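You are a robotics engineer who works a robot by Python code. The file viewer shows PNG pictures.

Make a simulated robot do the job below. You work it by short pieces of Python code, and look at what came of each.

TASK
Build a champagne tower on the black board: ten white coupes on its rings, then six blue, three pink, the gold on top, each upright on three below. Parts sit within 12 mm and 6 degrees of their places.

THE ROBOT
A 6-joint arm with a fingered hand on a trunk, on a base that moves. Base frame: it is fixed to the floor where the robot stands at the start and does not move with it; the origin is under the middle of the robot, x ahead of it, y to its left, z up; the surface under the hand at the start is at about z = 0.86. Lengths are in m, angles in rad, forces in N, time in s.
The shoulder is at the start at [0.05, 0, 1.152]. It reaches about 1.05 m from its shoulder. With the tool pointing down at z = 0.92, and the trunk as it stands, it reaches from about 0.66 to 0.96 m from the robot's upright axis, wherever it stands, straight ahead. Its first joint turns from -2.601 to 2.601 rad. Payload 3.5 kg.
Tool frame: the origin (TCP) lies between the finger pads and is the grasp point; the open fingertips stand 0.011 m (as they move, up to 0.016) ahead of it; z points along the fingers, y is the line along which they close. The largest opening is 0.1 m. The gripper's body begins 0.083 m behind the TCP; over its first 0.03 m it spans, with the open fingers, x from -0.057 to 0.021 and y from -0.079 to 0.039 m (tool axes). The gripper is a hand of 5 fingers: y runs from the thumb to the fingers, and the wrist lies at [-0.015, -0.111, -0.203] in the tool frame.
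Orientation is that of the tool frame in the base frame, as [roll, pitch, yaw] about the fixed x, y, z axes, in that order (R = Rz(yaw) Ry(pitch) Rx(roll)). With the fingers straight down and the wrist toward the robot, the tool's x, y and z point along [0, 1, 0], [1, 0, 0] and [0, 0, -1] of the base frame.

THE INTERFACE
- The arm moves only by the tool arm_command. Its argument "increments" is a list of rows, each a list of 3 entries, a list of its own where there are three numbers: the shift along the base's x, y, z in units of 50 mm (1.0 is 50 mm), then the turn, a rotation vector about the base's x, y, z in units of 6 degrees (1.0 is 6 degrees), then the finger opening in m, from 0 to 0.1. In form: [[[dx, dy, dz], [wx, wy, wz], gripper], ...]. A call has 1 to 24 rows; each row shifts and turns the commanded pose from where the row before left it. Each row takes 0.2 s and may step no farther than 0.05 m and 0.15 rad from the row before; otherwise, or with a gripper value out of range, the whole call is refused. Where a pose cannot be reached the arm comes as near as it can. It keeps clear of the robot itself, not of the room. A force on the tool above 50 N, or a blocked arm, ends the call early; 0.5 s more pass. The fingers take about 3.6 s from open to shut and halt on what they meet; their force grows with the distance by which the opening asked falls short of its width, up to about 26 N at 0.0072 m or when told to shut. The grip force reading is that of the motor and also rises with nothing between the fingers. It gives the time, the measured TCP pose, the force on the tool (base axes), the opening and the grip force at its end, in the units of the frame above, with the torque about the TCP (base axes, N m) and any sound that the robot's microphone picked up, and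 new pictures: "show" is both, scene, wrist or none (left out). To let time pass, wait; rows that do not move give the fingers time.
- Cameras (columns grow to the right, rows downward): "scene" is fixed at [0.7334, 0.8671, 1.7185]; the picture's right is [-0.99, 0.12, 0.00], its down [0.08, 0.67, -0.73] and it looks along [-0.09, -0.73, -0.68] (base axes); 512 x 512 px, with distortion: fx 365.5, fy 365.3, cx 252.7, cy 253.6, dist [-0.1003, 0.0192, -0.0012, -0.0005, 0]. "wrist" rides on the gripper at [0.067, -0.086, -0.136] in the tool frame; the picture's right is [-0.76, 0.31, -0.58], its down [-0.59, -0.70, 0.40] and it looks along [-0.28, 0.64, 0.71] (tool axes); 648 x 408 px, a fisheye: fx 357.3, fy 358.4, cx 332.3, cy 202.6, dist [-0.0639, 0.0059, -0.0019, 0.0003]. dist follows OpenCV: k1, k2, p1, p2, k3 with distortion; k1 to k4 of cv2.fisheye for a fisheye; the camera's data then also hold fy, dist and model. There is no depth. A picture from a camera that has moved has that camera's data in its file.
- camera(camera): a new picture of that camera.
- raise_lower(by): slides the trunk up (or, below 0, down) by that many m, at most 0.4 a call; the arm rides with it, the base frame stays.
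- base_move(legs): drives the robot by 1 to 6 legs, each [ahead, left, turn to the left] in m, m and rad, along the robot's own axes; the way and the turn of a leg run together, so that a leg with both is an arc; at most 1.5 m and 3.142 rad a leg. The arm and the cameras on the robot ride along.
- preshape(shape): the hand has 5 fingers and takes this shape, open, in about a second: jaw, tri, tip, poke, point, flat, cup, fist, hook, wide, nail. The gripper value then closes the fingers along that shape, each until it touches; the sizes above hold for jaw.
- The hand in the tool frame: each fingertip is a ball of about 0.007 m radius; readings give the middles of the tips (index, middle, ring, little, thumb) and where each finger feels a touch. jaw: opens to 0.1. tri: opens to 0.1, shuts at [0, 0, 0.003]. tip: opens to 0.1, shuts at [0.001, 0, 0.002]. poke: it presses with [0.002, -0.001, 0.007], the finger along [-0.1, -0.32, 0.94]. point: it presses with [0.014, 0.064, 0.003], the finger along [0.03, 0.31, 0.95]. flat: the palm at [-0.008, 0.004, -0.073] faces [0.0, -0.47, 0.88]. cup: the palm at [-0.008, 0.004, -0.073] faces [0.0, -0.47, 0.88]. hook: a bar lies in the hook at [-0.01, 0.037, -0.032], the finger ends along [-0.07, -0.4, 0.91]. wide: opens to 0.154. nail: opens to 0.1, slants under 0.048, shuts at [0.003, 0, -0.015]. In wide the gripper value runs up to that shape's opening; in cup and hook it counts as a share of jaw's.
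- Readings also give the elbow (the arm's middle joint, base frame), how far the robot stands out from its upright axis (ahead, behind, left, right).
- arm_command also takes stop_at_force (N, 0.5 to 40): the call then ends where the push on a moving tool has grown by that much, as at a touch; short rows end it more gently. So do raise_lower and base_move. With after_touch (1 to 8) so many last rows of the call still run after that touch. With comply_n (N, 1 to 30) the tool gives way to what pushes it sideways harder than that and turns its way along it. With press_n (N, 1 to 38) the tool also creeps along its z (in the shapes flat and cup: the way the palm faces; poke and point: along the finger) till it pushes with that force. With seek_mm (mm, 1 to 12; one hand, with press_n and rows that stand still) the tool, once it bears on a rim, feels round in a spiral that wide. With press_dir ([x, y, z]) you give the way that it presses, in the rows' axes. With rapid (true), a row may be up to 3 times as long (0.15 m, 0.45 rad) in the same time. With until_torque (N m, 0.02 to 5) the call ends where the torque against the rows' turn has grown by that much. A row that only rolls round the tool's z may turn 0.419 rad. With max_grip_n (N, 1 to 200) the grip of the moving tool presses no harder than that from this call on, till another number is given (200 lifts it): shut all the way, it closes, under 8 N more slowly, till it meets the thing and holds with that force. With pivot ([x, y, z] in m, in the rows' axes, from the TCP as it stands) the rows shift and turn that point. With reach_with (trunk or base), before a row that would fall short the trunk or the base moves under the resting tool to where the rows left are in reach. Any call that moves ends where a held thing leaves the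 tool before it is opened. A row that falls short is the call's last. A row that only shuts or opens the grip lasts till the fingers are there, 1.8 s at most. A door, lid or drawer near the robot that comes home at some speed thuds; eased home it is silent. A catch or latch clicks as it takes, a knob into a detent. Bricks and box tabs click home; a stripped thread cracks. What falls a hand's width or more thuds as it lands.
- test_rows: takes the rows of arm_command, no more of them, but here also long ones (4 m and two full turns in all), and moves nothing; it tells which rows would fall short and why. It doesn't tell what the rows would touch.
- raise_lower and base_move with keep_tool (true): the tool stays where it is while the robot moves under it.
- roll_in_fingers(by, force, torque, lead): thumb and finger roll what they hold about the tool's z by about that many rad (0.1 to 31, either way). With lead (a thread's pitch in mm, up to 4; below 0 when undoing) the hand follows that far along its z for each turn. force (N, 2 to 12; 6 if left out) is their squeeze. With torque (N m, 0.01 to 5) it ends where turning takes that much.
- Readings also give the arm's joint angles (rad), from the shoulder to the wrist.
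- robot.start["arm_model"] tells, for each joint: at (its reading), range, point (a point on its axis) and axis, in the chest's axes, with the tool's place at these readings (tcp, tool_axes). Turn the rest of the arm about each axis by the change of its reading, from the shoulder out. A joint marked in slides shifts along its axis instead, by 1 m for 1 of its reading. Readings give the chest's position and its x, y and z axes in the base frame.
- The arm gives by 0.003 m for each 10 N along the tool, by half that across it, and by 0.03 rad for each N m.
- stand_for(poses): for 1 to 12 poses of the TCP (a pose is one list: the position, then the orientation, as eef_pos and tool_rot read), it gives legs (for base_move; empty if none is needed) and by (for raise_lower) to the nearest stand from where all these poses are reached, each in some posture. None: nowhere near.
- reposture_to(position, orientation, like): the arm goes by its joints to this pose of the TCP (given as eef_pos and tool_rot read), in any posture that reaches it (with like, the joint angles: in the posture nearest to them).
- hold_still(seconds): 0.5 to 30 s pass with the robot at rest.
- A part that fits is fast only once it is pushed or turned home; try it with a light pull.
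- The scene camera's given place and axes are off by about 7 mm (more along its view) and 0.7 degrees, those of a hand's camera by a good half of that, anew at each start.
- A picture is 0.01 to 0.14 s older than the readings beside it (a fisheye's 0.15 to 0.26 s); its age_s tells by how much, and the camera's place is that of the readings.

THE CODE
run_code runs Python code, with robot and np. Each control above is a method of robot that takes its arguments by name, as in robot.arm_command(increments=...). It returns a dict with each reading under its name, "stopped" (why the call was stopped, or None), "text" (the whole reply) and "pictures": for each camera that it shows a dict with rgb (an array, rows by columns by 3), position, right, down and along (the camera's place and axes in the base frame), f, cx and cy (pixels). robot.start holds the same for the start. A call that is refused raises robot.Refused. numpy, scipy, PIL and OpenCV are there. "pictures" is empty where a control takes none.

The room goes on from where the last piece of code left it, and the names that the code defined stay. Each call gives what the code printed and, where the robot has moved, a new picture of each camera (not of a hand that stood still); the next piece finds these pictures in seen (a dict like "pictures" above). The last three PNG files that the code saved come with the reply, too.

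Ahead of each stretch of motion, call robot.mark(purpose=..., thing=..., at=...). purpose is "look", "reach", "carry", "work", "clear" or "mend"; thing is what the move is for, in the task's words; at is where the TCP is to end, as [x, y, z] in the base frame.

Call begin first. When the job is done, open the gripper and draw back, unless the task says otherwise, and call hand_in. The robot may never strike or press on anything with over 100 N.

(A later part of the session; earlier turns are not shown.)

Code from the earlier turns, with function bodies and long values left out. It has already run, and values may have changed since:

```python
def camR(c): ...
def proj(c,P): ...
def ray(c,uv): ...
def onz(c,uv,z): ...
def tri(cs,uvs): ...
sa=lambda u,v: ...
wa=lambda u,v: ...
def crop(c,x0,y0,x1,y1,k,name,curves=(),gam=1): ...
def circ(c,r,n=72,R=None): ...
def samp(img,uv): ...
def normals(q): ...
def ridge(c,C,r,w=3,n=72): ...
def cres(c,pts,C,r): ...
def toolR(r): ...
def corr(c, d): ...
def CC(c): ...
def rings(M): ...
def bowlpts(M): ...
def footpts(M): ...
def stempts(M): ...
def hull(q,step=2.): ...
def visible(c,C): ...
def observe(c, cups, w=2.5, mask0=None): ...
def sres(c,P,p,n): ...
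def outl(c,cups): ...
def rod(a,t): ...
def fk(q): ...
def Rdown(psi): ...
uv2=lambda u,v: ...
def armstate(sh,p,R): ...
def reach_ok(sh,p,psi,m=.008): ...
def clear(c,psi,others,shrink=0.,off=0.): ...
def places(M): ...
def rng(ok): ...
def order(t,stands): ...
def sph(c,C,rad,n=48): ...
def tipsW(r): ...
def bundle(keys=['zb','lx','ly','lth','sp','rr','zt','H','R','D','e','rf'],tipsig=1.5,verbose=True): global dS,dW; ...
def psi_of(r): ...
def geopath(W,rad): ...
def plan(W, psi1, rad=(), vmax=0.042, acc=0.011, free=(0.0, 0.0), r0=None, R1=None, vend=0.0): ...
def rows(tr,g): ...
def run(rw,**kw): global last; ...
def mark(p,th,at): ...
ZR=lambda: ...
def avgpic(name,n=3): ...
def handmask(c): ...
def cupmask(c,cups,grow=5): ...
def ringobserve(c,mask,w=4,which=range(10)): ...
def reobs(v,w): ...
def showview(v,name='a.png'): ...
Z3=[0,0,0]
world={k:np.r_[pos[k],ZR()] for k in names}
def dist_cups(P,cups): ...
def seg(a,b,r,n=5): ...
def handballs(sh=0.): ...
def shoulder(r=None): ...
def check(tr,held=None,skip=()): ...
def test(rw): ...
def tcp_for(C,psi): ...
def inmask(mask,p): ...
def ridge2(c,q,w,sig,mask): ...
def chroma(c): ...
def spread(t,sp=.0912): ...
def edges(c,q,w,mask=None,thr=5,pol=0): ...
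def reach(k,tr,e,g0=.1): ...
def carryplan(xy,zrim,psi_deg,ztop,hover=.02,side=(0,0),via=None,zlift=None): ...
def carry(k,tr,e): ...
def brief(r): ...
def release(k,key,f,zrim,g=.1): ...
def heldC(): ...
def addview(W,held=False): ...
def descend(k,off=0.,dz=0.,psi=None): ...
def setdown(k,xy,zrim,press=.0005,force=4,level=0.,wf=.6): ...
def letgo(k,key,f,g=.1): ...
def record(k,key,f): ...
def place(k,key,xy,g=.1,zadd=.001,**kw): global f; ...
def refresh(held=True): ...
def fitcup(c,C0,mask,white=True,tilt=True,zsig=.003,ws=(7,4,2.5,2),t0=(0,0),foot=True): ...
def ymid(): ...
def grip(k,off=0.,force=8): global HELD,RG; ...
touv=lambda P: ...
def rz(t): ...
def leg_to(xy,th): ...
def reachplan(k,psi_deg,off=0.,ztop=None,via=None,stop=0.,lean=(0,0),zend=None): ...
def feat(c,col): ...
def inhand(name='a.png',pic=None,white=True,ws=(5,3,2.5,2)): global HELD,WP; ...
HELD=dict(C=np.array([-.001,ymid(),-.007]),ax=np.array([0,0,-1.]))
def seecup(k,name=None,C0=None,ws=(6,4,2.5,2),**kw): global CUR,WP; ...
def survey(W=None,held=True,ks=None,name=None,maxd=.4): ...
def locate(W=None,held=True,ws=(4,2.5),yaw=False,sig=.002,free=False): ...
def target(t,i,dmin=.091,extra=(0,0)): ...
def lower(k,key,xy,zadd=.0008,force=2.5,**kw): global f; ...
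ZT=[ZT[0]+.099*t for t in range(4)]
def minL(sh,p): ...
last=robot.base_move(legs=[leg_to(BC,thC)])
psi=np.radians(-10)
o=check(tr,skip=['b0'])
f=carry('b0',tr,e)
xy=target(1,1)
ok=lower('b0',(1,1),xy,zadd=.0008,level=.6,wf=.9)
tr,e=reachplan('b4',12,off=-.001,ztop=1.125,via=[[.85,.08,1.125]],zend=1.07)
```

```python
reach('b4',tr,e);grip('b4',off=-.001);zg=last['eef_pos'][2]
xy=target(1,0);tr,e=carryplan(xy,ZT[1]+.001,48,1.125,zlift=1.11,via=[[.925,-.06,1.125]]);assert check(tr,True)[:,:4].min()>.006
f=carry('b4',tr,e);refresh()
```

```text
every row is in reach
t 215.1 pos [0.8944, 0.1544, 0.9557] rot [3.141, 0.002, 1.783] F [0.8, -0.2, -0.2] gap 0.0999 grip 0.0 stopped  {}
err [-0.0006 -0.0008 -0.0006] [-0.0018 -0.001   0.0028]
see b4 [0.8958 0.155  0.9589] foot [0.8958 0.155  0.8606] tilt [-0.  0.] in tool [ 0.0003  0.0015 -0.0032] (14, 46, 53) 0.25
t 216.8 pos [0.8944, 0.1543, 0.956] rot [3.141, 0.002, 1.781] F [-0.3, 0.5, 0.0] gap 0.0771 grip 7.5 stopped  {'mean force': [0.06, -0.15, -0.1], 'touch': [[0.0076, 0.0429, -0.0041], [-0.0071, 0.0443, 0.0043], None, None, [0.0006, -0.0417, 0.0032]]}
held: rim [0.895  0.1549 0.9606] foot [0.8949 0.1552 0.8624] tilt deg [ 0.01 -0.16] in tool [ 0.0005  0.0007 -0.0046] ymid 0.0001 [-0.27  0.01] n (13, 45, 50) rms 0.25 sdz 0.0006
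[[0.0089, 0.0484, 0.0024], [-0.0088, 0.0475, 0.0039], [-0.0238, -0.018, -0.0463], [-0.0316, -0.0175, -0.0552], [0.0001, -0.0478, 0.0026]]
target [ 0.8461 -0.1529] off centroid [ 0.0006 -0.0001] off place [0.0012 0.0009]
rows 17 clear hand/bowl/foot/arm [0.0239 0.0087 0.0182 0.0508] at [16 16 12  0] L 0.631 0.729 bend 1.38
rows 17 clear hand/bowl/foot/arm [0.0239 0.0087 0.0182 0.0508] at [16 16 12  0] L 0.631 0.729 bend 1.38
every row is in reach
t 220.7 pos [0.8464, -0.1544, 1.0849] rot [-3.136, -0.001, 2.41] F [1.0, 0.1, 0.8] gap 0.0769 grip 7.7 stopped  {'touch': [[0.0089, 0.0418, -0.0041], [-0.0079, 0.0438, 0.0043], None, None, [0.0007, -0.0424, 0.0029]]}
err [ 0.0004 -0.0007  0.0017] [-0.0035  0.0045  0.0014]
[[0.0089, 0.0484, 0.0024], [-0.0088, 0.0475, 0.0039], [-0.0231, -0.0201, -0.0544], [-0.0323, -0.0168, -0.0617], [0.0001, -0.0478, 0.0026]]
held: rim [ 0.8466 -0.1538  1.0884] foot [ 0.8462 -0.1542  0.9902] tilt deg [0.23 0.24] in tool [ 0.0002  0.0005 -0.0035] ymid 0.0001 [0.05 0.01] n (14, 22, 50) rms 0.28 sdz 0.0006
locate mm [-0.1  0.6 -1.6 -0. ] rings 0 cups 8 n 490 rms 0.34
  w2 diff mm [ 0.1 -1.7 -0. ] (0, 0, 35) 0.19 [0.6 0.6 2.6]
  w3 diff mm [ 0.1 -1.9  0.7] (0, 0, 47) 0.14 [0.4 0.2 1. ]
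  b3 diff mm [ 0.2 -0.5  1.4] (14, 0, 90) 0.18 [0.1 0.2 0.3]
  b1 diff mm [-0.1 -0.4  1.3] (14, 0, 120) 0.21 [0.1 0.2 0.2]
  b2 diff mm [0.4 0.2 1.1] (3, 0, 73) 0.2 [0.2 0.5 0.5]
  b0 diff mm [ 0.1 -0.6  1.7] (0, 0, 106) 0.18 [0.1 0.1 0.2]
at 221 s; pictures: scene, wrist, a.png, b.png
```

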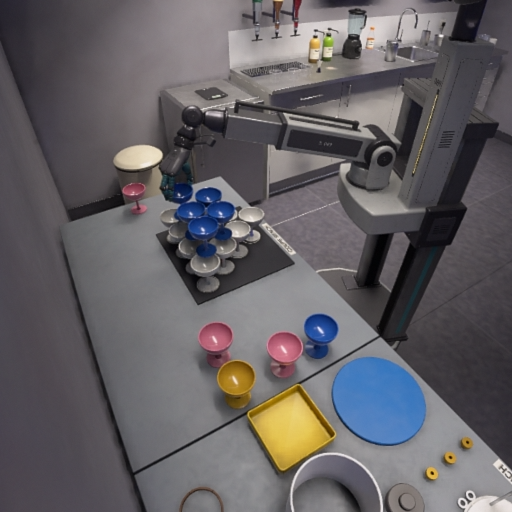

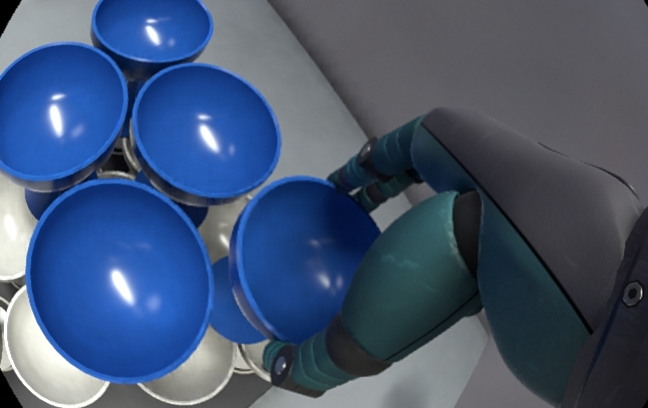

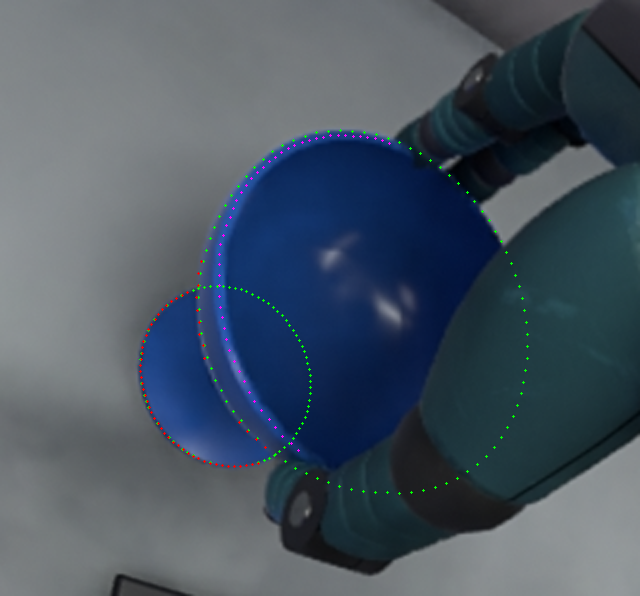

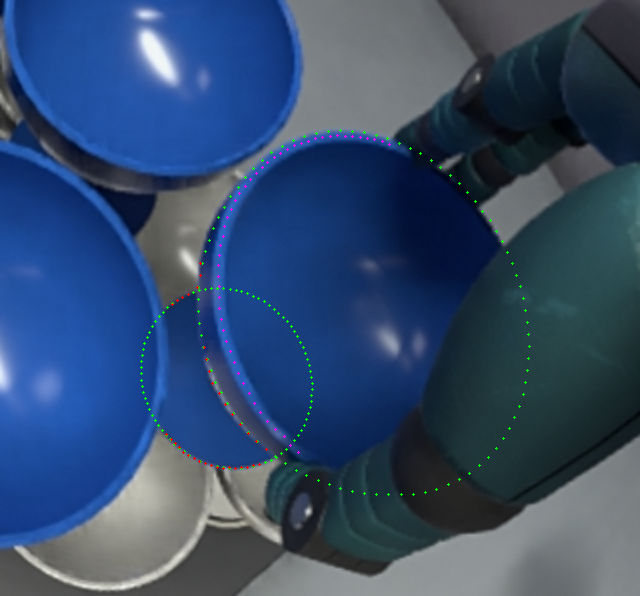

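```python
xy=target(1,0);ok=lower('b4',(1,0),xy,zadd=.0008);print(ok);assert ok
letgo('b4',(1,0),f)
tr,e=reachplan('b5',-14,off=-.001,ztop=1.125,via=[[.64,.13,1.125]],zend=1.06,stop=.035);assert check(tr,skip=['b5'])[9:,[0,3]].min()>.02
reach('b5',tr,e);f=seecup('b5','a.png',tilt=False);o=survey(held=False)
```

```text
target [ 0.8462 -0.1529] off centroid [ 0.0006 -0.0001] off place [0.0012 0.0009]
locate mm [-0.1  0.6 -1.5 -0. ] rings 0 cups 8 n 493 rms 0.31
rows 7 clear hand/bowl/foot/arm [0.0216 0.0044 0.0018 0.1492] at [4 6 6 6] L 0.629 0.633 bend 1.35
t 222.8 pos [0.8461, -0.1537, 1.0647] rot [-3.138, -0.001, 2.41] F [0.5, -0.4, 0.1] gap 0.0769 grip 7.8 stopped stopped in row 8: the force on the tool changed by as much as was aske {'touch': [[0.008, 0.0415, -0.0042], [-0.0059, 0.0427, 0.0037], None, None, [0.0008, -0.0423, 0.0032]]}
aim [ 0.8462 -0.1535] err [-0.0002  0.0002  0.0003] rot err [ 0.0015 -0.0013 -0.    ]
held: rim [ 0.8468 -0.1539  1.0694] foot [ 0.8462 -0.1541  0.9712] tilt deg [0.32 0.09] in tool [-0.0006  0.0003 -0.0047] ymid 0.0001 [-0.12  0.08] n (15, 16, 50) rms 0.26 sdz 0.0005
locate mm [-0.4  1.2 -2.3 -0.2] rings 0 cups 7 n 422 rms 0.28
true rim [ 0.8464 -0.1527  1.0671] foot [ 0.8458 -0.1529  0.9688] tcp rise 0.10870000000000002
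True
t 224.5 pos [0.8461, -0.1538, 1.0644] rot [-3.136, -0.001, 2.41] F [-0.3, 0.3, 0.5] gap 0.0994 grip 0.2 stopped  {'mean force': [-0.1, -0.08, -0.06]}
see b4 [ 0.8468 -0.1542  1.0695] foot [ 0.8468 -0.1542  0.9713] tilt [0. 0.] in tool [-0.0008  0.0001 -0.0051] (19, 18, 52) 0.28
locate mm [-0.5  1.2 -2.3 -0.1] rings 0 cups 7 n 421 rms 0.28
rim z 1.0672
off place [0.0014 0.0007] {'b1': 0.0924, 'b0': 0.0911}
rows 22 clear hand/bowl/foot/arm [0.0036 1.     1.     0.1507] at [0 0 0 0] L 0.527 0.642 bend 1.61
  hand clear by row [  4.  12.  33.  44.  46.  46.  46.  46.  46.  52.  74. 103. 135. 168. 160. 134. 112.  90.  65.  45.  34.  31.]
rows 22 clear hand/bowl/foot/arm [0.0036 1.     1.     0.1507] at [0 0 0 0] L 0.527 0.642 bend 1.61
rows 22 clear hand/bowl/foot/arm [0.0036 1.     1.     0.1507] at [0 0 0 0] L 0.527 0.642 bend 1.61
every row is in reach
t 230.0 pos [0.4952, 0.3385, 0.9892] rot [3.136, -0.003, 1.329] F [-0.1, 0.1, -0.5] gap 0.0994 grip 0.1 stopped  {}
err [-0.0004 -0.0005 -0.0021] [ 0.0016 -0.0062  0.0025]
see b5 [0.4946 0.3384 0.9619] foot [0.4946 0.3384 0.8636] tilt [-0.  0.] in tool [-0.0003 -0.0007  0.0273] (12, 39, 71) 0.25
  b5 diff mm [-1.   0.5  0.6] (12, 39, 71) 0.24 [0.2 0.1 0.4]
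  p1 diff mm [ 1.9 -0.5 -0.9] (34, 22, 118) 0.31 [1.2 0.4 0.6]
  p2 diff mm [-0.4 -0.6  0.1] (23, 62, 120) 0.22 [0.3 0.1 0.3]
at 230 s; pictures: scene, wrist, b.png, c.png, a.png
```

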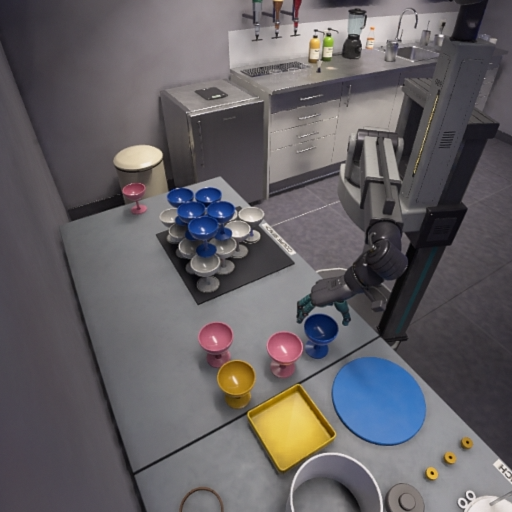

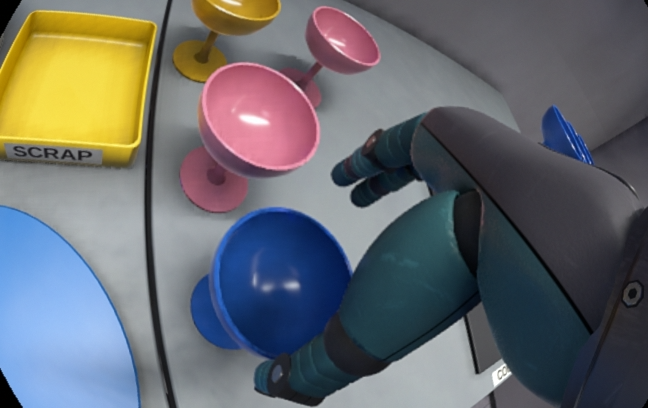

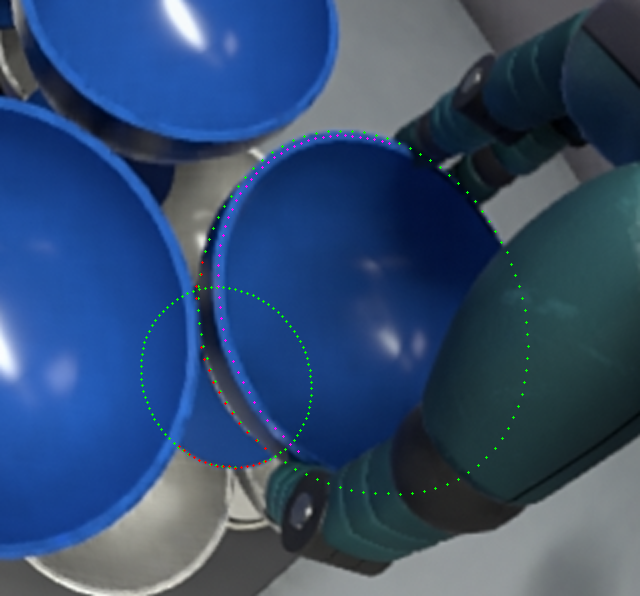

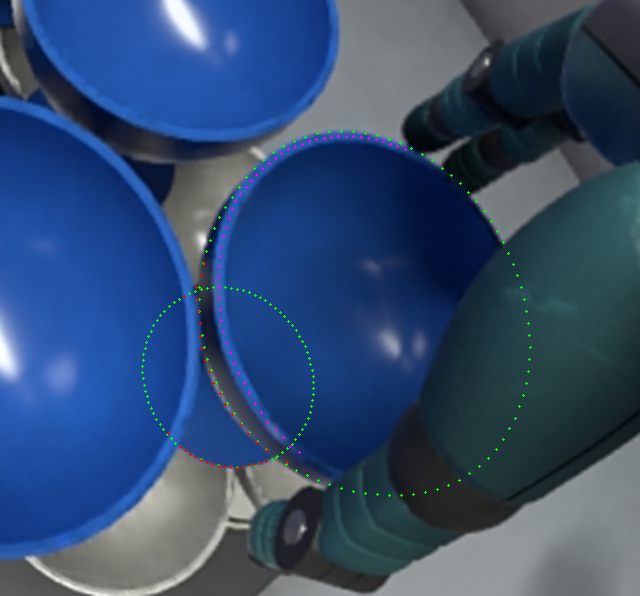

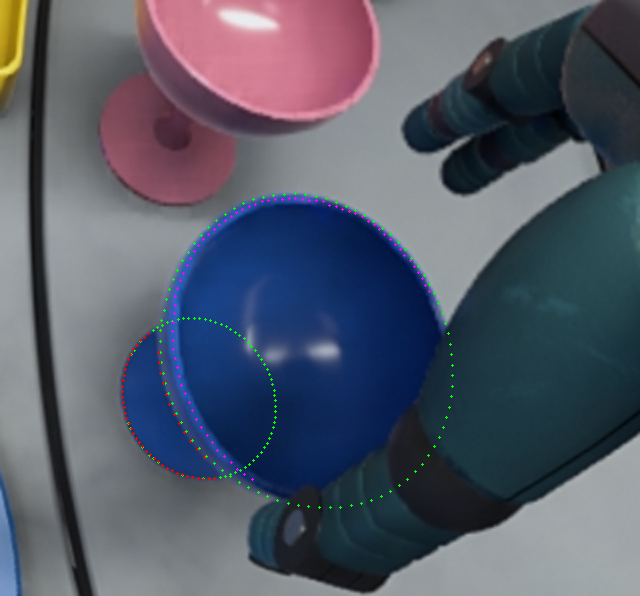

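```python
for k in o: world[k][:2]=(world[k][:2]+o[k]['C'][:2])/2
descend('b5',off=-.001);grip('b5',off=-.001);zg=last['eef_pos'][2]
xy=target(1,2);tr,e=carryplan(xy,ZT[1]+.001,-62,1.125,zlift=1.10,via=[[.63,-.04,1.125]]);assert check(tr,True)[:,:4].min()>.006
f=carry('b5',tr,e);refresh()
```

```text
rows 5 clear hand/bowl/foot/arm [0.004  1.     1.     0.1595] at [4 0 0 4] L 0.638 0.638 bend 1.55
t 231.3 pos [0.4953, 0.3409, 0.9569] rot [-3.137, 0.009, 1.327] F [-0.2, -0.1, -0.4] gap 0.0994 grip 0.0 stopped  {}
err [0.0003 0.0017 0.0006]
see b5 [0.4939 0.3387 0.9592] foot [0.4939 0.3387 0.8609] tilt [-0. -0.] in tool [-0.0025 -0.0008 -0.0022] (9, 44, 53) 0.24
Traceback (most recent call last):
  File "code58", line 3, in <module>
    descend('b5',off=-.001);grip('b5',off=-.001);zg=last['eef_pos'][2]
                            ~~~~^^^^^^^^^^^^^^^^
  File "code30", line 33, in grip
    assert abs(t[0]-off)<.0035 and abs(t[1])<.004 and -.009<t[2]<-.0025
           ^^^^^^^^^^^^^^^^^^^^^^^^^^^^^^^^^^^^^^^^^^^^^^^^^^^^^^^^^^^^
AssertionError
at 231 s; pictures: scene, wrist
```

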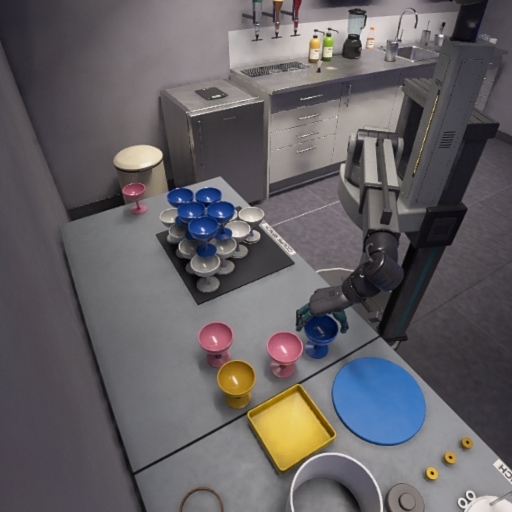

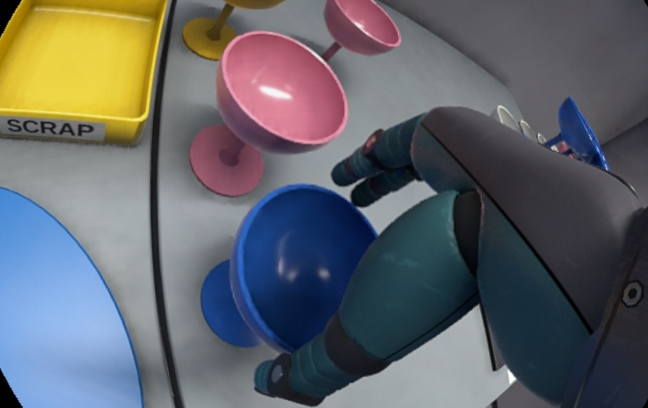

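```python
def grip(k,off=0.,force=8):
    global HELD,RG
    f=seecup(k,tilt=False);t=f['tool'];zin=(t[2]+last['eef_pos'][2]-world[k][2])/2
    assert abs(t[0]-off)<.0035 and abs(t[1])<.004 and -.009<zin<-.001
    dz=zin+.005 if zin>-.0037 else 0.
    run(([[[0,0,-dz/.05],Z3,0.0]] if dz else [])+[[Z3,Z3,0.0]]*(6 if dz else 1),max_grip_n=force);RG=toolR(last);del world[k]
    HELD=dict(C=np.array([t[0],ymid(),zin-dz]),ax=toolR(last).T@[0,0,1.]);inhand('a.png');print(last['fingertips'])
    assert .07<last['finger_gap']<.09 and last['grip_force']>6.5 and all(last['touch'][i] is not None for i in (0,1,4))
grip('b5',off=-.001);zg=last['eef_pos'][2]
xy=target(1,2);tr,e=carryplan(xy,ZT[1]+.001,-62,1.125,zlift=1.10,via=[[.63,-.04,1.125]]);assert check(tr,True)[:,:4].min()>.006
f=carry('b5',tr,e);refresh()
```

```text
see b5 [0.4939 0.3387 0.9592] foot [0.4939 0.3387 0.8609] tilt [-0. -0.] in tool [-0.0025 -0.0008 -0.0022] (9, 44, 53) 0.24
t 233.2 pos [0.4944, 0.3406, 0.9559] rot [-3.137, 0.009, 1.327] F [-0.2, 0.4, 0.1] gap 0.081 grip 7.5 stopped  {'mean force': [0.2, 0.27, -0.14], 'touch': [[0.0082, 0.0404, -0.0035], [-0.0084, 0.0412, 0.0037], None, None, [-0.0015, -0.0449, 0.0036]]}
held: rim [0.4937 0.3392 0.9597] foot [0.494  0.3396 0.8615] tilt deg [-0.2  -0.22] in tool [-0.0015 -0.0004 -0.0038] ymid -0.0017 [-0.78 -0.4 ] n (4, 44, 47) rms 0.2 sdz 0.0006
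[[0.0088, 0.0467, 0.0032], [-0.0095, 0.0459, 0.0041], [-0.0229, -0.0182, -0.0449], [-0.032, -0.0166, -0.0537], [0.0001, -0.0498, 0.0027]]
target [ 0.6639 -0.1326] off centroid [0. 0.] off place [-0.0028 -0.0006]
rows 21 clear hand/bowl/foot/arm [0.0189 0.01   0.0169 0.1835] at [ 0 20 16 20] L 0.501 0.652 bend 1.91
rows 21 clear hand/bowl/foot/arm [0.0189 0.01   0.0169 0.1835] at [ 0 20 16 20] L 0.501 0.652 bend 1.91
every row is in reach
t 237.7 pos [0.667, -0.1332, 1.0836] rot [-3.14, -0.006, 0.488] F [-0.1, 0.4, -0.5] gap 0.077 grip 8.6 stopped  {'touch': [[0.008, 0.0401, -0.0041], [-0.0083, 0.041, 0.0043], None, None, [-0.0013, -0.0447, 0.0032]]}
err [ 0.0016 -0.001  -0.0004] [ 0.0042 -0.0046 -0.0007]
[[0.0088, 0.0467, 0.0032], [-0.0091, 0.0449, 0.0042], [-0.0226, -0.0186, -0.0552], [-0.0317, -0.0174, -0.0626], [0.0001, -0.0498, 0.0027]]
held: rim [ 0.6652 -0.1319  1.0884] foot [ 0.6666 -0.1314  0.9902] tilt deg [-0.81 -0.29] in tool [-0.0009 -0.002  -0.0048] ymid -0.002 [-0.51 -0.21] n (14, 31, 47) rms 0.33 sdz 0.0008
locate mm [ 0.3 -0.   1.6 -0.7] rings 0 cups 7 n 523 rms 0.32
  w6 diff mm [ 0.  -0.2 -1.1] (0, 0, 49) 0.19 [0.5 0.3 2.1]
  w7 diff mm [-0.6  0.1 -0.8] (0, 0, 47) 0.14 [0.2 0.5 2.1]
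  b3 diff mm [-0.5  0.1 -1.5] (0, 0, 112) 0.21 [0.1 0.1 0.2]
  b1 diff mm [-0.5  0.  -1.6] (11, 0, 120) 0.2 [0.2 0.1 0.3]
  b0 diff mm [ 0.1  0.1 -1.8] (16, 0, 108) 0.24 [0.2 0.2 0.3]
  b4 diff mm [ 0.9 -0.1 -2.2] (2, 0, 72) 0.2 [0.4 0.4 0.5]
at 238 s; pictures: scene, wrist, a.png, b.png
```

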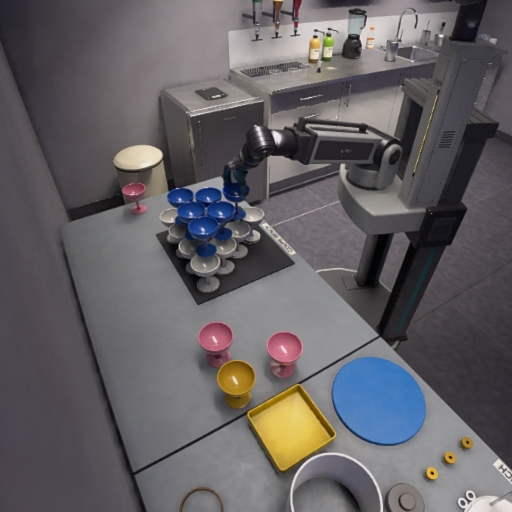

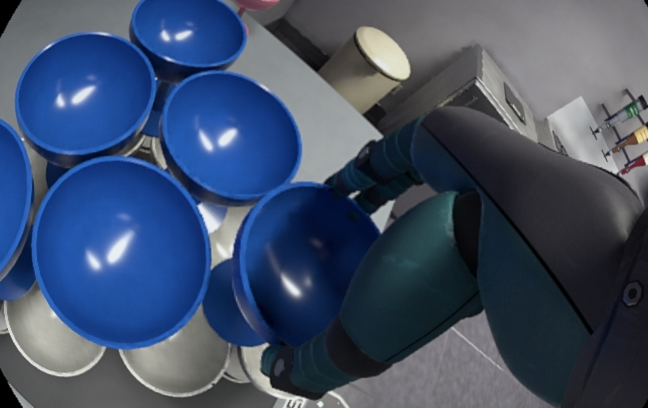

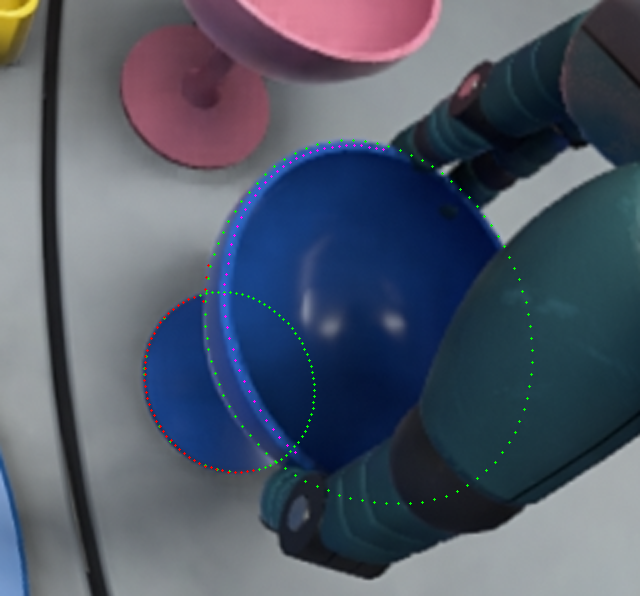

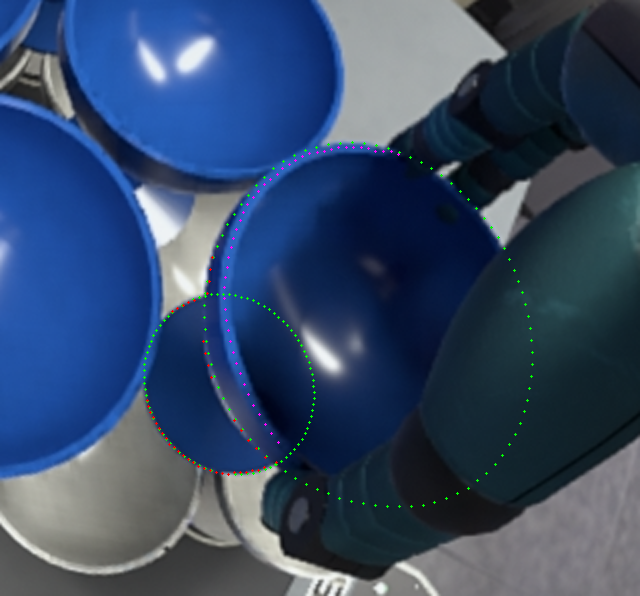

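```python
xy=target(1,2);ok=lower('b5',(1,2),xy,zadd=.0016,wf=.8);print(ok);assert ok
letgo('b5',(1,2),f);o=survey(held=False)
tr,e=reachplan('p0',-17,off=-.001,ztop=1.12,zend=1.05);assert check(tr,skip=['p0'])[9:,[0,3]].min()>.018
reach('p0',tr,e);grip('p0',off=-.001);zg=last['eef_pos'][2]
```

```text
target [ 0.6639 -0.1326] off centroid [0. 0.] off place [-0.0028 -0.0006]
locate mm [ 0.3 -0.   1.7 -0.3] rings 0 cups 7 n 523 rms 0.27
rows 8 clear hand/bowl/foot/arm [0.0157 0.007  0.001  0.1637] at [5 7 7 7] L 0.492 0.5 bend 1.76
t 239.9 pos [0.6643, -0.1342, 1.0639] rot [-3.14, -0.006, 0.488] F [0.3, 0.0, 0.3] gap 0.077 grip 8.0 stopped stopped in row 8: the force on the tool changed by as much as was aske {'touch': [[0.0071, 0.0411, -0.0039], [-0.0078, 0.0417, 0.0039], None, None, [0.0, -0.0437, 0.0033]]}
aim [ 0.6636 -0.1325] err [0.0001 0.     0.0017] rot err [0. 0. 0.]
held: rim [ 0.6624 -0.1322  1.0696] foot [ 0.6655 -0.1307  0.9714] tilt deg [-1.78 -0.89] in tool [-0.0007 -0.0026 -0.0057] ymid -0.0017 [-1.65 -0.14] n (18, 28, 47) rms 0.27 sdz 0.0007
locate mm [ 0.1 -0.3 -2.3  0.3] rings 0 cups 6 n 471 rms 0.25
true rim [ 0.6626 -0.1326  1.0673] foot [ 0.6656 -0.1311  0.9691] tcp rise 0.1080000000000001
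True
t 241.6 pos [0.6643, -0.1343, 1.0637] rot [-3.14, -0.006, 0.488] F [0.7, -0.2, 0.5] gap 0.0999 grip 0.0 stopped  {'mean force': [0.24, 0.08, 0.35]}
see b5 [ 0.665  -0.131   1.0693] foot [ 0.665  -0.131   0.9711] tilt [-0.  0.] in tool [ 0.0022 -0.0026 -0.0056] (18, 40, 51) 0.33
locate mm [ 0.1 -0.3 -2.3  0.3] rings 0 cups 6 n 468 rms 0.25
rim z 1.067
off place [-0.0016  0.0006] {'b3': 0.0924, 'b0': 0.0917}
  w6 diff mm [-0.2  0.   1.1] (0, 0, 49) 0.16 [0.4 0.2 1.8]
  w7 diff mm [-0.1  0.9  0.9] (0, 0, 38) 0.15 [0.2 0.6 2.5]
  b3 diff mm [-0.   0.3  2.5] (0, 0, 120) 0.18 [0.1 0.1 0.1]
  b1 diff mm [-0.1  0.1  2.4] (15, 0, 104) 0.24 [0.2 0.1 0.2]
  b0 diff mm [-0.2  0.4  2.3] (16, 0, 118) 0.24 [0.1 0.2 0.2]
  b5 diff mm [-0.1  0.4  2.7] (18, 0, 51) 0.31 [0.2 0.4 0.8]
rows 20 clear hand/bowl/foot/arm [0.0034 1.     1.     0.1259] at [ 0  0  0 19] L 0.493 0.784 bend 1.78
  hand clear by row [  3.   9.  25.  34.  33.  27.  21.  15.  29.  37.  61.  92. 124. 141. 151. 151. 144. 138. 135. 135.]
rows 20 clear hand/bowl/foot/arm [0.0034 1.     1.     0.1259] at [ 0  0  0 19] L 0.493 0.784 bend 1.78
rows 20 clear hand/bowl/foot/arm [0.0034 1.     1.     0.1259] at [ 0  0  0 19] L 0.493 0.784 bend 1.78
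Traceback (most recent call last):
  File "code60", line 4, in <module>
    tr,e=reachplan('p0',-17,off=-.001,ztop=1.12,zend=1.05);assert check(tr,skip=['p0'])[9:,[0,3]].min()>.018
                                                                  ^^^^^^^^^^^^^^^^^^^^^^^^^^^^^^^^^^^^^^^^^^
AssertionError
at 242 s; pictures: scene, wrist, b.png, c.png
```

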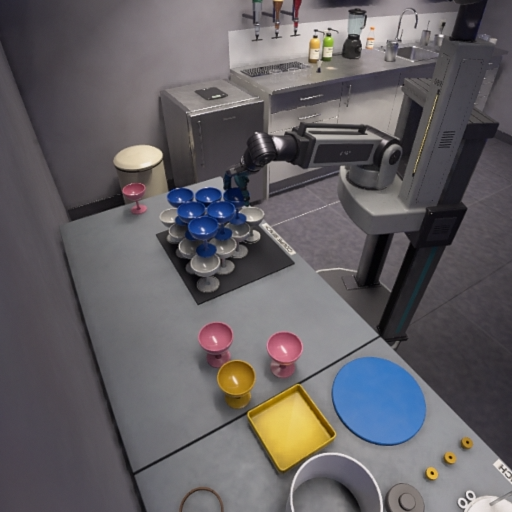

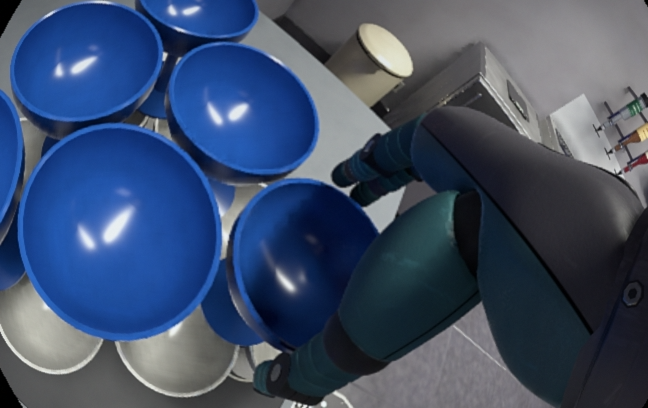

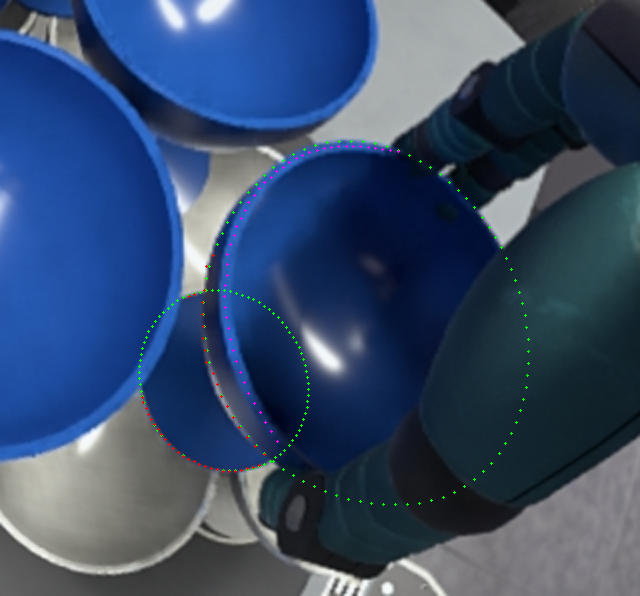

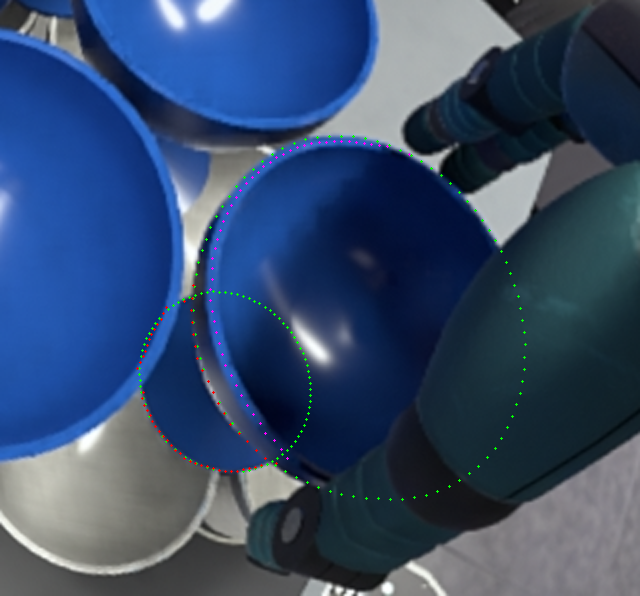

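```python
tr,e=reachplan('p0',-17,off=-.001,ztop=1.122,via=[[.88,-.28,1.122]],zend=1.05);assert check(tr,skip=['p0'])[9:,[0,3]].min()>.02
reach('p0',tr,e);grip('p0',off=-.001);zg=last['eef_pos'][2]
xy=target(2,0);tr,e=carryplan(xy,ZT[2]+.001,-3,1.225,zlift=1.06,via=[[.91,-.24,1.22]]);assert check(tr,True)[:,:4].min()>.015
f=carry('p0',tr,e);refresh()
```

```text
rows 20 clear hand/bowl/foot/arm [0.0034 1.     1.     0.1259] at [ 0  0  0 19] L 0.493 0.784 bend 1.78
  hand clear by row [  3.  10.  27.  40.  43.  43.  43.  43.  52.  57.  72.  98. 129. 149. 155. 152. 144. 138. 135. 135.]
rows 20 clear hand/bowl/foot/arm [0.0034 1.     1.     0.1259] at [ 0  0  0 19] L 0.493 0.784 bend 1.78
rows 20 clear hand/bowl/foot/arm [0.0034 1.     1.     0.1259] at [ 0  0  0 19] L 0.493 0.784 bend 1.78
every row is in reach
t 246.5 pos [1.0503, -0.3924, 0.9569] rot [3.141, 0.004, 1.268] F [-0.4, -1.1, 0.4] gap 0.0999 grip 0.1 stopped  {}
err [ 0.0008 -0.0011  0.0006] [-0.004   0.0006 -0.0061]
see p0 [ 1.049  -0.3924  0.9604] foot [ 1.049  -0.3924  0.8622] tilt [-0.  0.] in tool [-0.0004 -0.0012 -0.0035] (13, 46, 43) 0.26
t 248.2 pos [1.0491, -0.3916, 0.9566] rot [-3.14, 0.004, 1.268] F [-0.1, 0.2, 0.6] gap 0.0773 grip 8.1 stopped  {'mean force': [-0.06, 0.18, -0.31], 'touch': [[0.009, 0.0418, -0.0041], [-0.008, 0.0417, 0.0037], None, None, [0.0003, -0.0429, 0.0038]]}
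held: rim [ 1.0493 -0.3935  0.9612] foot [ 1.0498 -0.3936  0.863 ] tilt deg [-0.28  0.07] in tool [-0.0018  0.0007 -0.0046] ymid 0.0003 [-0.24 -0.38] n (14, 44, 41) rms 0.26 sdz 0.0007
[[0.0088, 0.0483, 0.0021], [-0.0096, 0.048, 0.0032], [-0.0231, -0.0175, -0.0474], [-0.0305, -0.0169, -0.0558], [-0.0002, -0.0475, 0.0026]]
target [ 0.8046 -0.1218] off centroid [0. 0.] off place [0.0011 0.0008]
rows 18 clear hand/bowl/foot/arm [0.1033 0.077  0.0218 0.1267] at [17 17 17  0] L 0.588 0.787 bend 1.4
rows 18 clear hand/bowl/foot/arm [0.1033 0.077  0.0218 0.1267] at [17 17 17  0] L 0.588 0.787 bend 1.4
every row is in reach
t 252.8 pos [0.8033, -0.1207, 1.1821] rot [3.136, -0.001, 1.522] F [0.1, -0.1, -0.2] gap 0.0819 grip 7.4 stopped  {'touch': [[0.0083, 0.042, -0.0029], [-0.0091, 0.0431, 0.0042], None, None, [-0.0002, -0.0434, 0.0028]]}
err [-0.0007 -0.0007 -0.0001] [ 0.0007 -0.0056  0.0036]
[[0.0081, 0.0492, 0.0027], [-0.0096, 0.048, 0.0032], [-0.0233, -0.0188, -0.0547], [-0.0318, -0.0173, -0.0616], [-0.0002, -0.0475, 0.0026]]
held: rim [ 0.8035 -0.1206  1.1872] foot [ 0.8038 -0.1222  1.089 ] tilt deg [-0.16  0.94] in tool [ 0.0001  0.0002 -0.0051] ymid 0.0006 [0.99 0.11] n (17, 43, 49) rms 0.24 sdz 0.0006
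locate mm [-0.5  0.9 -1.5  0.2] rings 0 cups 7 n 391 rms 0.24
  b3 diff mm [ 0.4 -0.8  1.4] (0, 0, 89) 0.18 [0.2 0.1 0.6]
  b1 diff mm [ 0.5 -0.9  1.6] (0, 0, 89) 0.14 [0.2 0.2 0.6]
  b2 diff mm [ 0.5 -1.   1.5] (0, 0, 120) 0.15 [0.1 0.2 0.5]
  b0 diff mm [ 0.4 -0.9  0.3] (0, 0, 27) 0.16 [0.5 0.6 2.9]
at 253 s; pictures: scene, wrist, a.png, b.png
```

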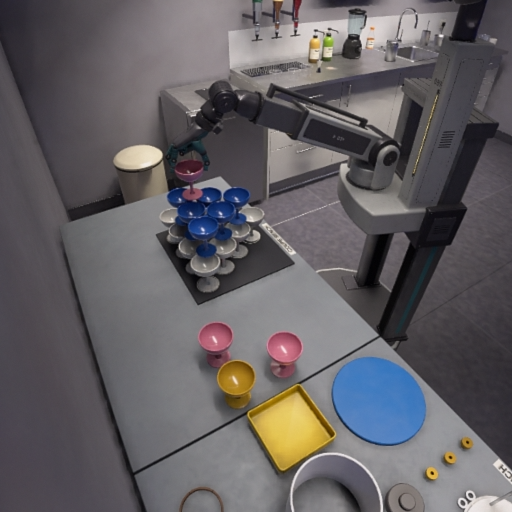

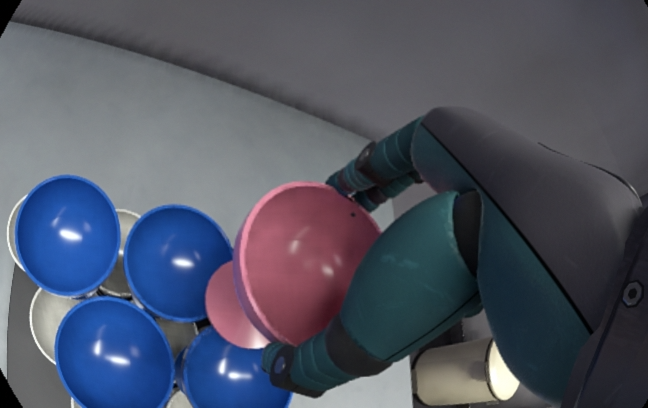

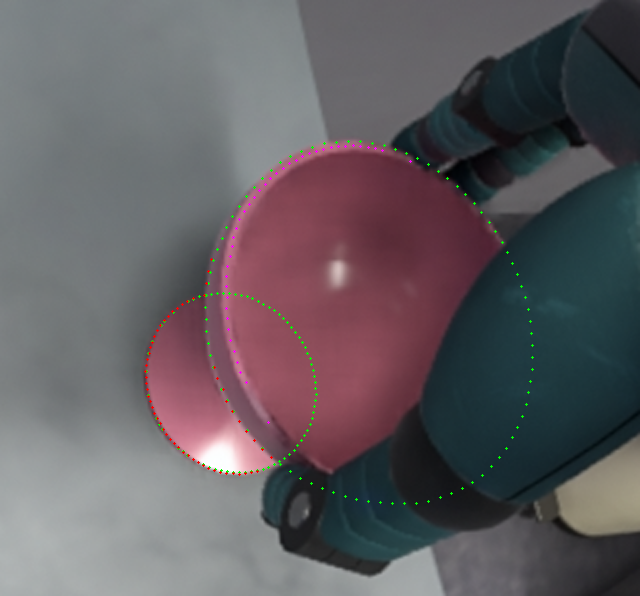

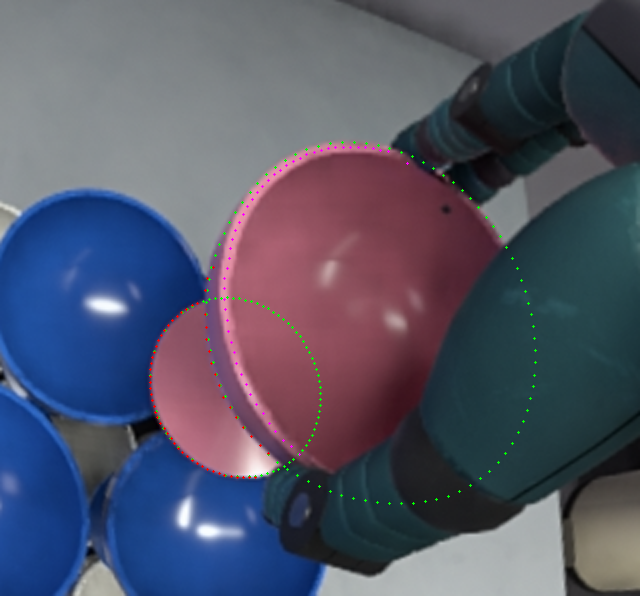

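```python
xy=target(2,0);ok=lower('p0',(2,0),xy,zadd=.0012,wf=.8);print(ok);assert ok
letgo('p0',(2,0),f);o=survey(held=False)
tr,e=reachplan('p2',42,off=-.001,ztop=1.222,via=[[.72,.10,1.20]],zend=1.06);assert check(tr,skip=['p2'])[9:,[0,3]].min()>.02
reach('p2',tr,e);grip('p2',off=-.001);zg=last['eef_pos'][2]
xy=target(2,1);tr,e=carryplan(xy,ZT[2]+.001,50,1.225,zlift=1.07,via=[[.67,.07,1.22]]);assert check(tr,True)[:,:4].min()>.006
f=carry('p2',tr,e);refresh()
```

```text
target [ 0.8046 -0.1219] off centroid [0. 0.] off place [0.0011 0.0007]
locate mm [-0.5  0.8 -1.5  0.1] rings 0 cups 7 n 390 rms 0.22
rows 7 clear hand/bowl/foot/arm [0.0829 0.0575 0.0022 0.2016] at [6 6 6 6] L 0.579 0.586 bend 1.35
t 254.8 pos [0.8043, -0.1206, 1.165] rot [3.136, -0.001, 1.522] F [0.6, -1.0, 0.9] gap 0.0822 grip 8.4 stopped stopped in row 8: the force on the tool changed by as much as was aske {'touch': [[0.0086, 0.0418, -0.003], [-0.009, 0.0418, 0.0045], None, None, [0.0015, -0.0425, 0.0025]]}
aim [ 0.8051 -0.1227] err [-0.0004  0.0009  0.0029] rot err [0. 0. 0.]
held: rim [ 0.8048 -0.1222  1.1693] foot [ 0.8051 -0.1229  1.0711] tilt deg [-0.14  0.38] in tool [-0.0016  0.0006 -0.0043] ymid 0.0 [0.43 0.16] n (18, 43, 49) rms 0.26 sdz 0.0006
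locate mm [ 0.   0.1 -0.9 -0. ] rings 0 cups 6 n 357 rms 0.21
true rim [ 0.8048 -0.1221  1.1684] foot [ 0.8051 -0.1228  1.0702] tcp rise 0.20840000000000003
True
t 256.6 pos [0.8044, -0.1205, 1.1646] rot [3.136, 0.001, 1.522] F [-0.7, 0.1, -0.7] gap 0.0997 grip 0.2 stopped  {'mean force': [0.02, -0.39, 0.34]}
see p0 [ 0.805  -0.1226  1.1689] foot [ 0.805  -0.1226  1.0706] tilt [-0. -0.] in tool [-0.0021  0.0007 -0.0043] (19, 46, 51) 0.31
locate mm [-0.2  0.  -0.8 -0. ] rings 0 cups 6 n 358 rms 0.22
rim z 1.1681
off place [ 0.0013 -0.    ] {}
  w7 diff mm [ 0.1  0.9 -0. ] (0, 0, 30) 0.07 [0.5 0.9 2.9]
  b3 diff mm [ 0.2 -0.   0.8] (0, 0, 85) 0.15 [0.1 0.1 0.5]
  b1 diff mm [0.1 0.1 1.1] (0, 0, 86) 0.15 [0.2 0.2 0.6]
  b2 diff mm [ 0.2 -0.2  0.8] (0, 0, 120) 0.16 [0.1 0.2 0.4]
  p0 diff mm [-0.  -0.   3.3] (19, 0, 49) 0.3 [0.5 0.1 0.8]
rows 22 clear hand/bowl/foot/arm [0.0043 1.     1.     0.1646] at [0 0 0 0] L 0.581 0.656 bend 1.42
  hand clear by row [  5.  13.  31.  40.  42.  59.  83. 110. 122. 129. 144. 155. 167. 147. 132. 122.  95.  65.  43.  34.  34.  34.]
rows 22 clear hand/bowl/foot/arm [0.004  1.     1.     0.1595] at [21  0  0 21] L 0.581 0.656 bend 1.42
rows 22 clear hand/bowl/foot/arm [0.0043 1.     1.     0.1646] at [0 0 0 0] L 0.581 0.656 bend 1.42
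every row is in reach
t 261.4 pos [0.5986, 0.3833, 0.9557] rot [-3.141, -0.005, 2.298] F [-0.2, 0.8, -0.7] gap 0.0997 grip 0.1 stopped  {}
err [ 0.0012  0.0004 -0.0006] [ 0.0033  0.0038 -0.0058]
see p2 [0.5967 0.3806 0.9612] foot [0.5967 0.3806 0.8629] tilt [ 0. -0.] in tool [-0.0007 -0.0032 -0.0055] (17, 45, 52) 0.24
t 263.1 pos [0.5987, 0.3834, 0.9561] rot [-3.141, -0.005, 2.298] F [0.5, 1.0, 0.2] gap 0.0828 grip 7.8 stopped  {'mean force': [-0.03, 0.0, -0.07], 'touch': [[0.0081, 0.0424, -0.0042], [-0.0085, 0.0414, 0.0037], None, None, [-0.0012, -0.0431, 0.0033]]}
held: rim [0.5992 0.3823 0.9612] foot [0.599  0.3822 0.863 ] tilt deg [0.13 0.03] in tool [-0.0012 -0.0004 -0.0051] ymid -0.0007 [0.22 0.09] n (18, 44, 51) rms 0.25 sdz 0.0006
[[0.0088, 0.0489, 0.0019], [-0.0087, 0.0474, 0.0035], [-0.0235, -0.0181, -0.0463], [-0.0313, -0.016, -0.0571], [0.0005, -0.0496, 0.004]]
target [ 0.7137 -0.111 ] off centroid [0. 0.] off place [-0.0007  0.0006]
rows 21 clear hand/bowl/foot/arm [0.021  0.0094 0.0218 0.204 ] at [20 20 20 20] L 0.543 0.661 bend 1.57
rows 21 clear hand/bowl/foot/arm [0.021  0.0094 0.0218 0.204 ] at [20 20 20 20] L 0.543 0.661 bend 1.57
every row is in reach
t 267.7 pos [0.7124, -0.111, 1.1823] rot [-3.139, 0.0, 2.444] F [-0.3, -0.4, 0.4] gap 0.0845 grip 7.6 stopped  {'touch': [[0.0069, 0.0435, -0.0043], [-0.0086, 0.0415, 0.0037], None, None, [-0.0015, -0.0431, 0.0025]]}
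err [-0.0007 -0.001   0.0006] [-0.002   0.0017  0.0005]
[[0.0079, 0.0489, 0.0016], [-0.0087, 0.0474, 0.0035], [-0.0228, -0.0182, -0.0551], [-0.0326, -0.0165, -0.0629], [0.0005, -0.0496, 0.004]]
held: rim [ 0.7124 -0.1116  1.1881] foot [ 0.713  -0.1124  1.0899] tilt deg [-0.33  0.45] in tool [-0.0004 -0.0005 -0.0058] ymid -0.0007 [ 0.54 -0.01] n (17, 43, 50) rms 0.25 sdz 0.0006
locate mm [ 0.   2.2 -0.   0.2] rings 0 cups 8 n 422 rms 0.27
  b3 diff mm [ 0.2 -1.9  0. ] (0, 0, 56) 0.16 [0.5 0.8 1.7]
  b5 diff mm [-0.1 -2.1 -1. ] (0, 0, 91) 0.19 [0.1 0.1 0.6]
at 268 s; pictures: scene, wrist, c.png, a.png, b.png
```

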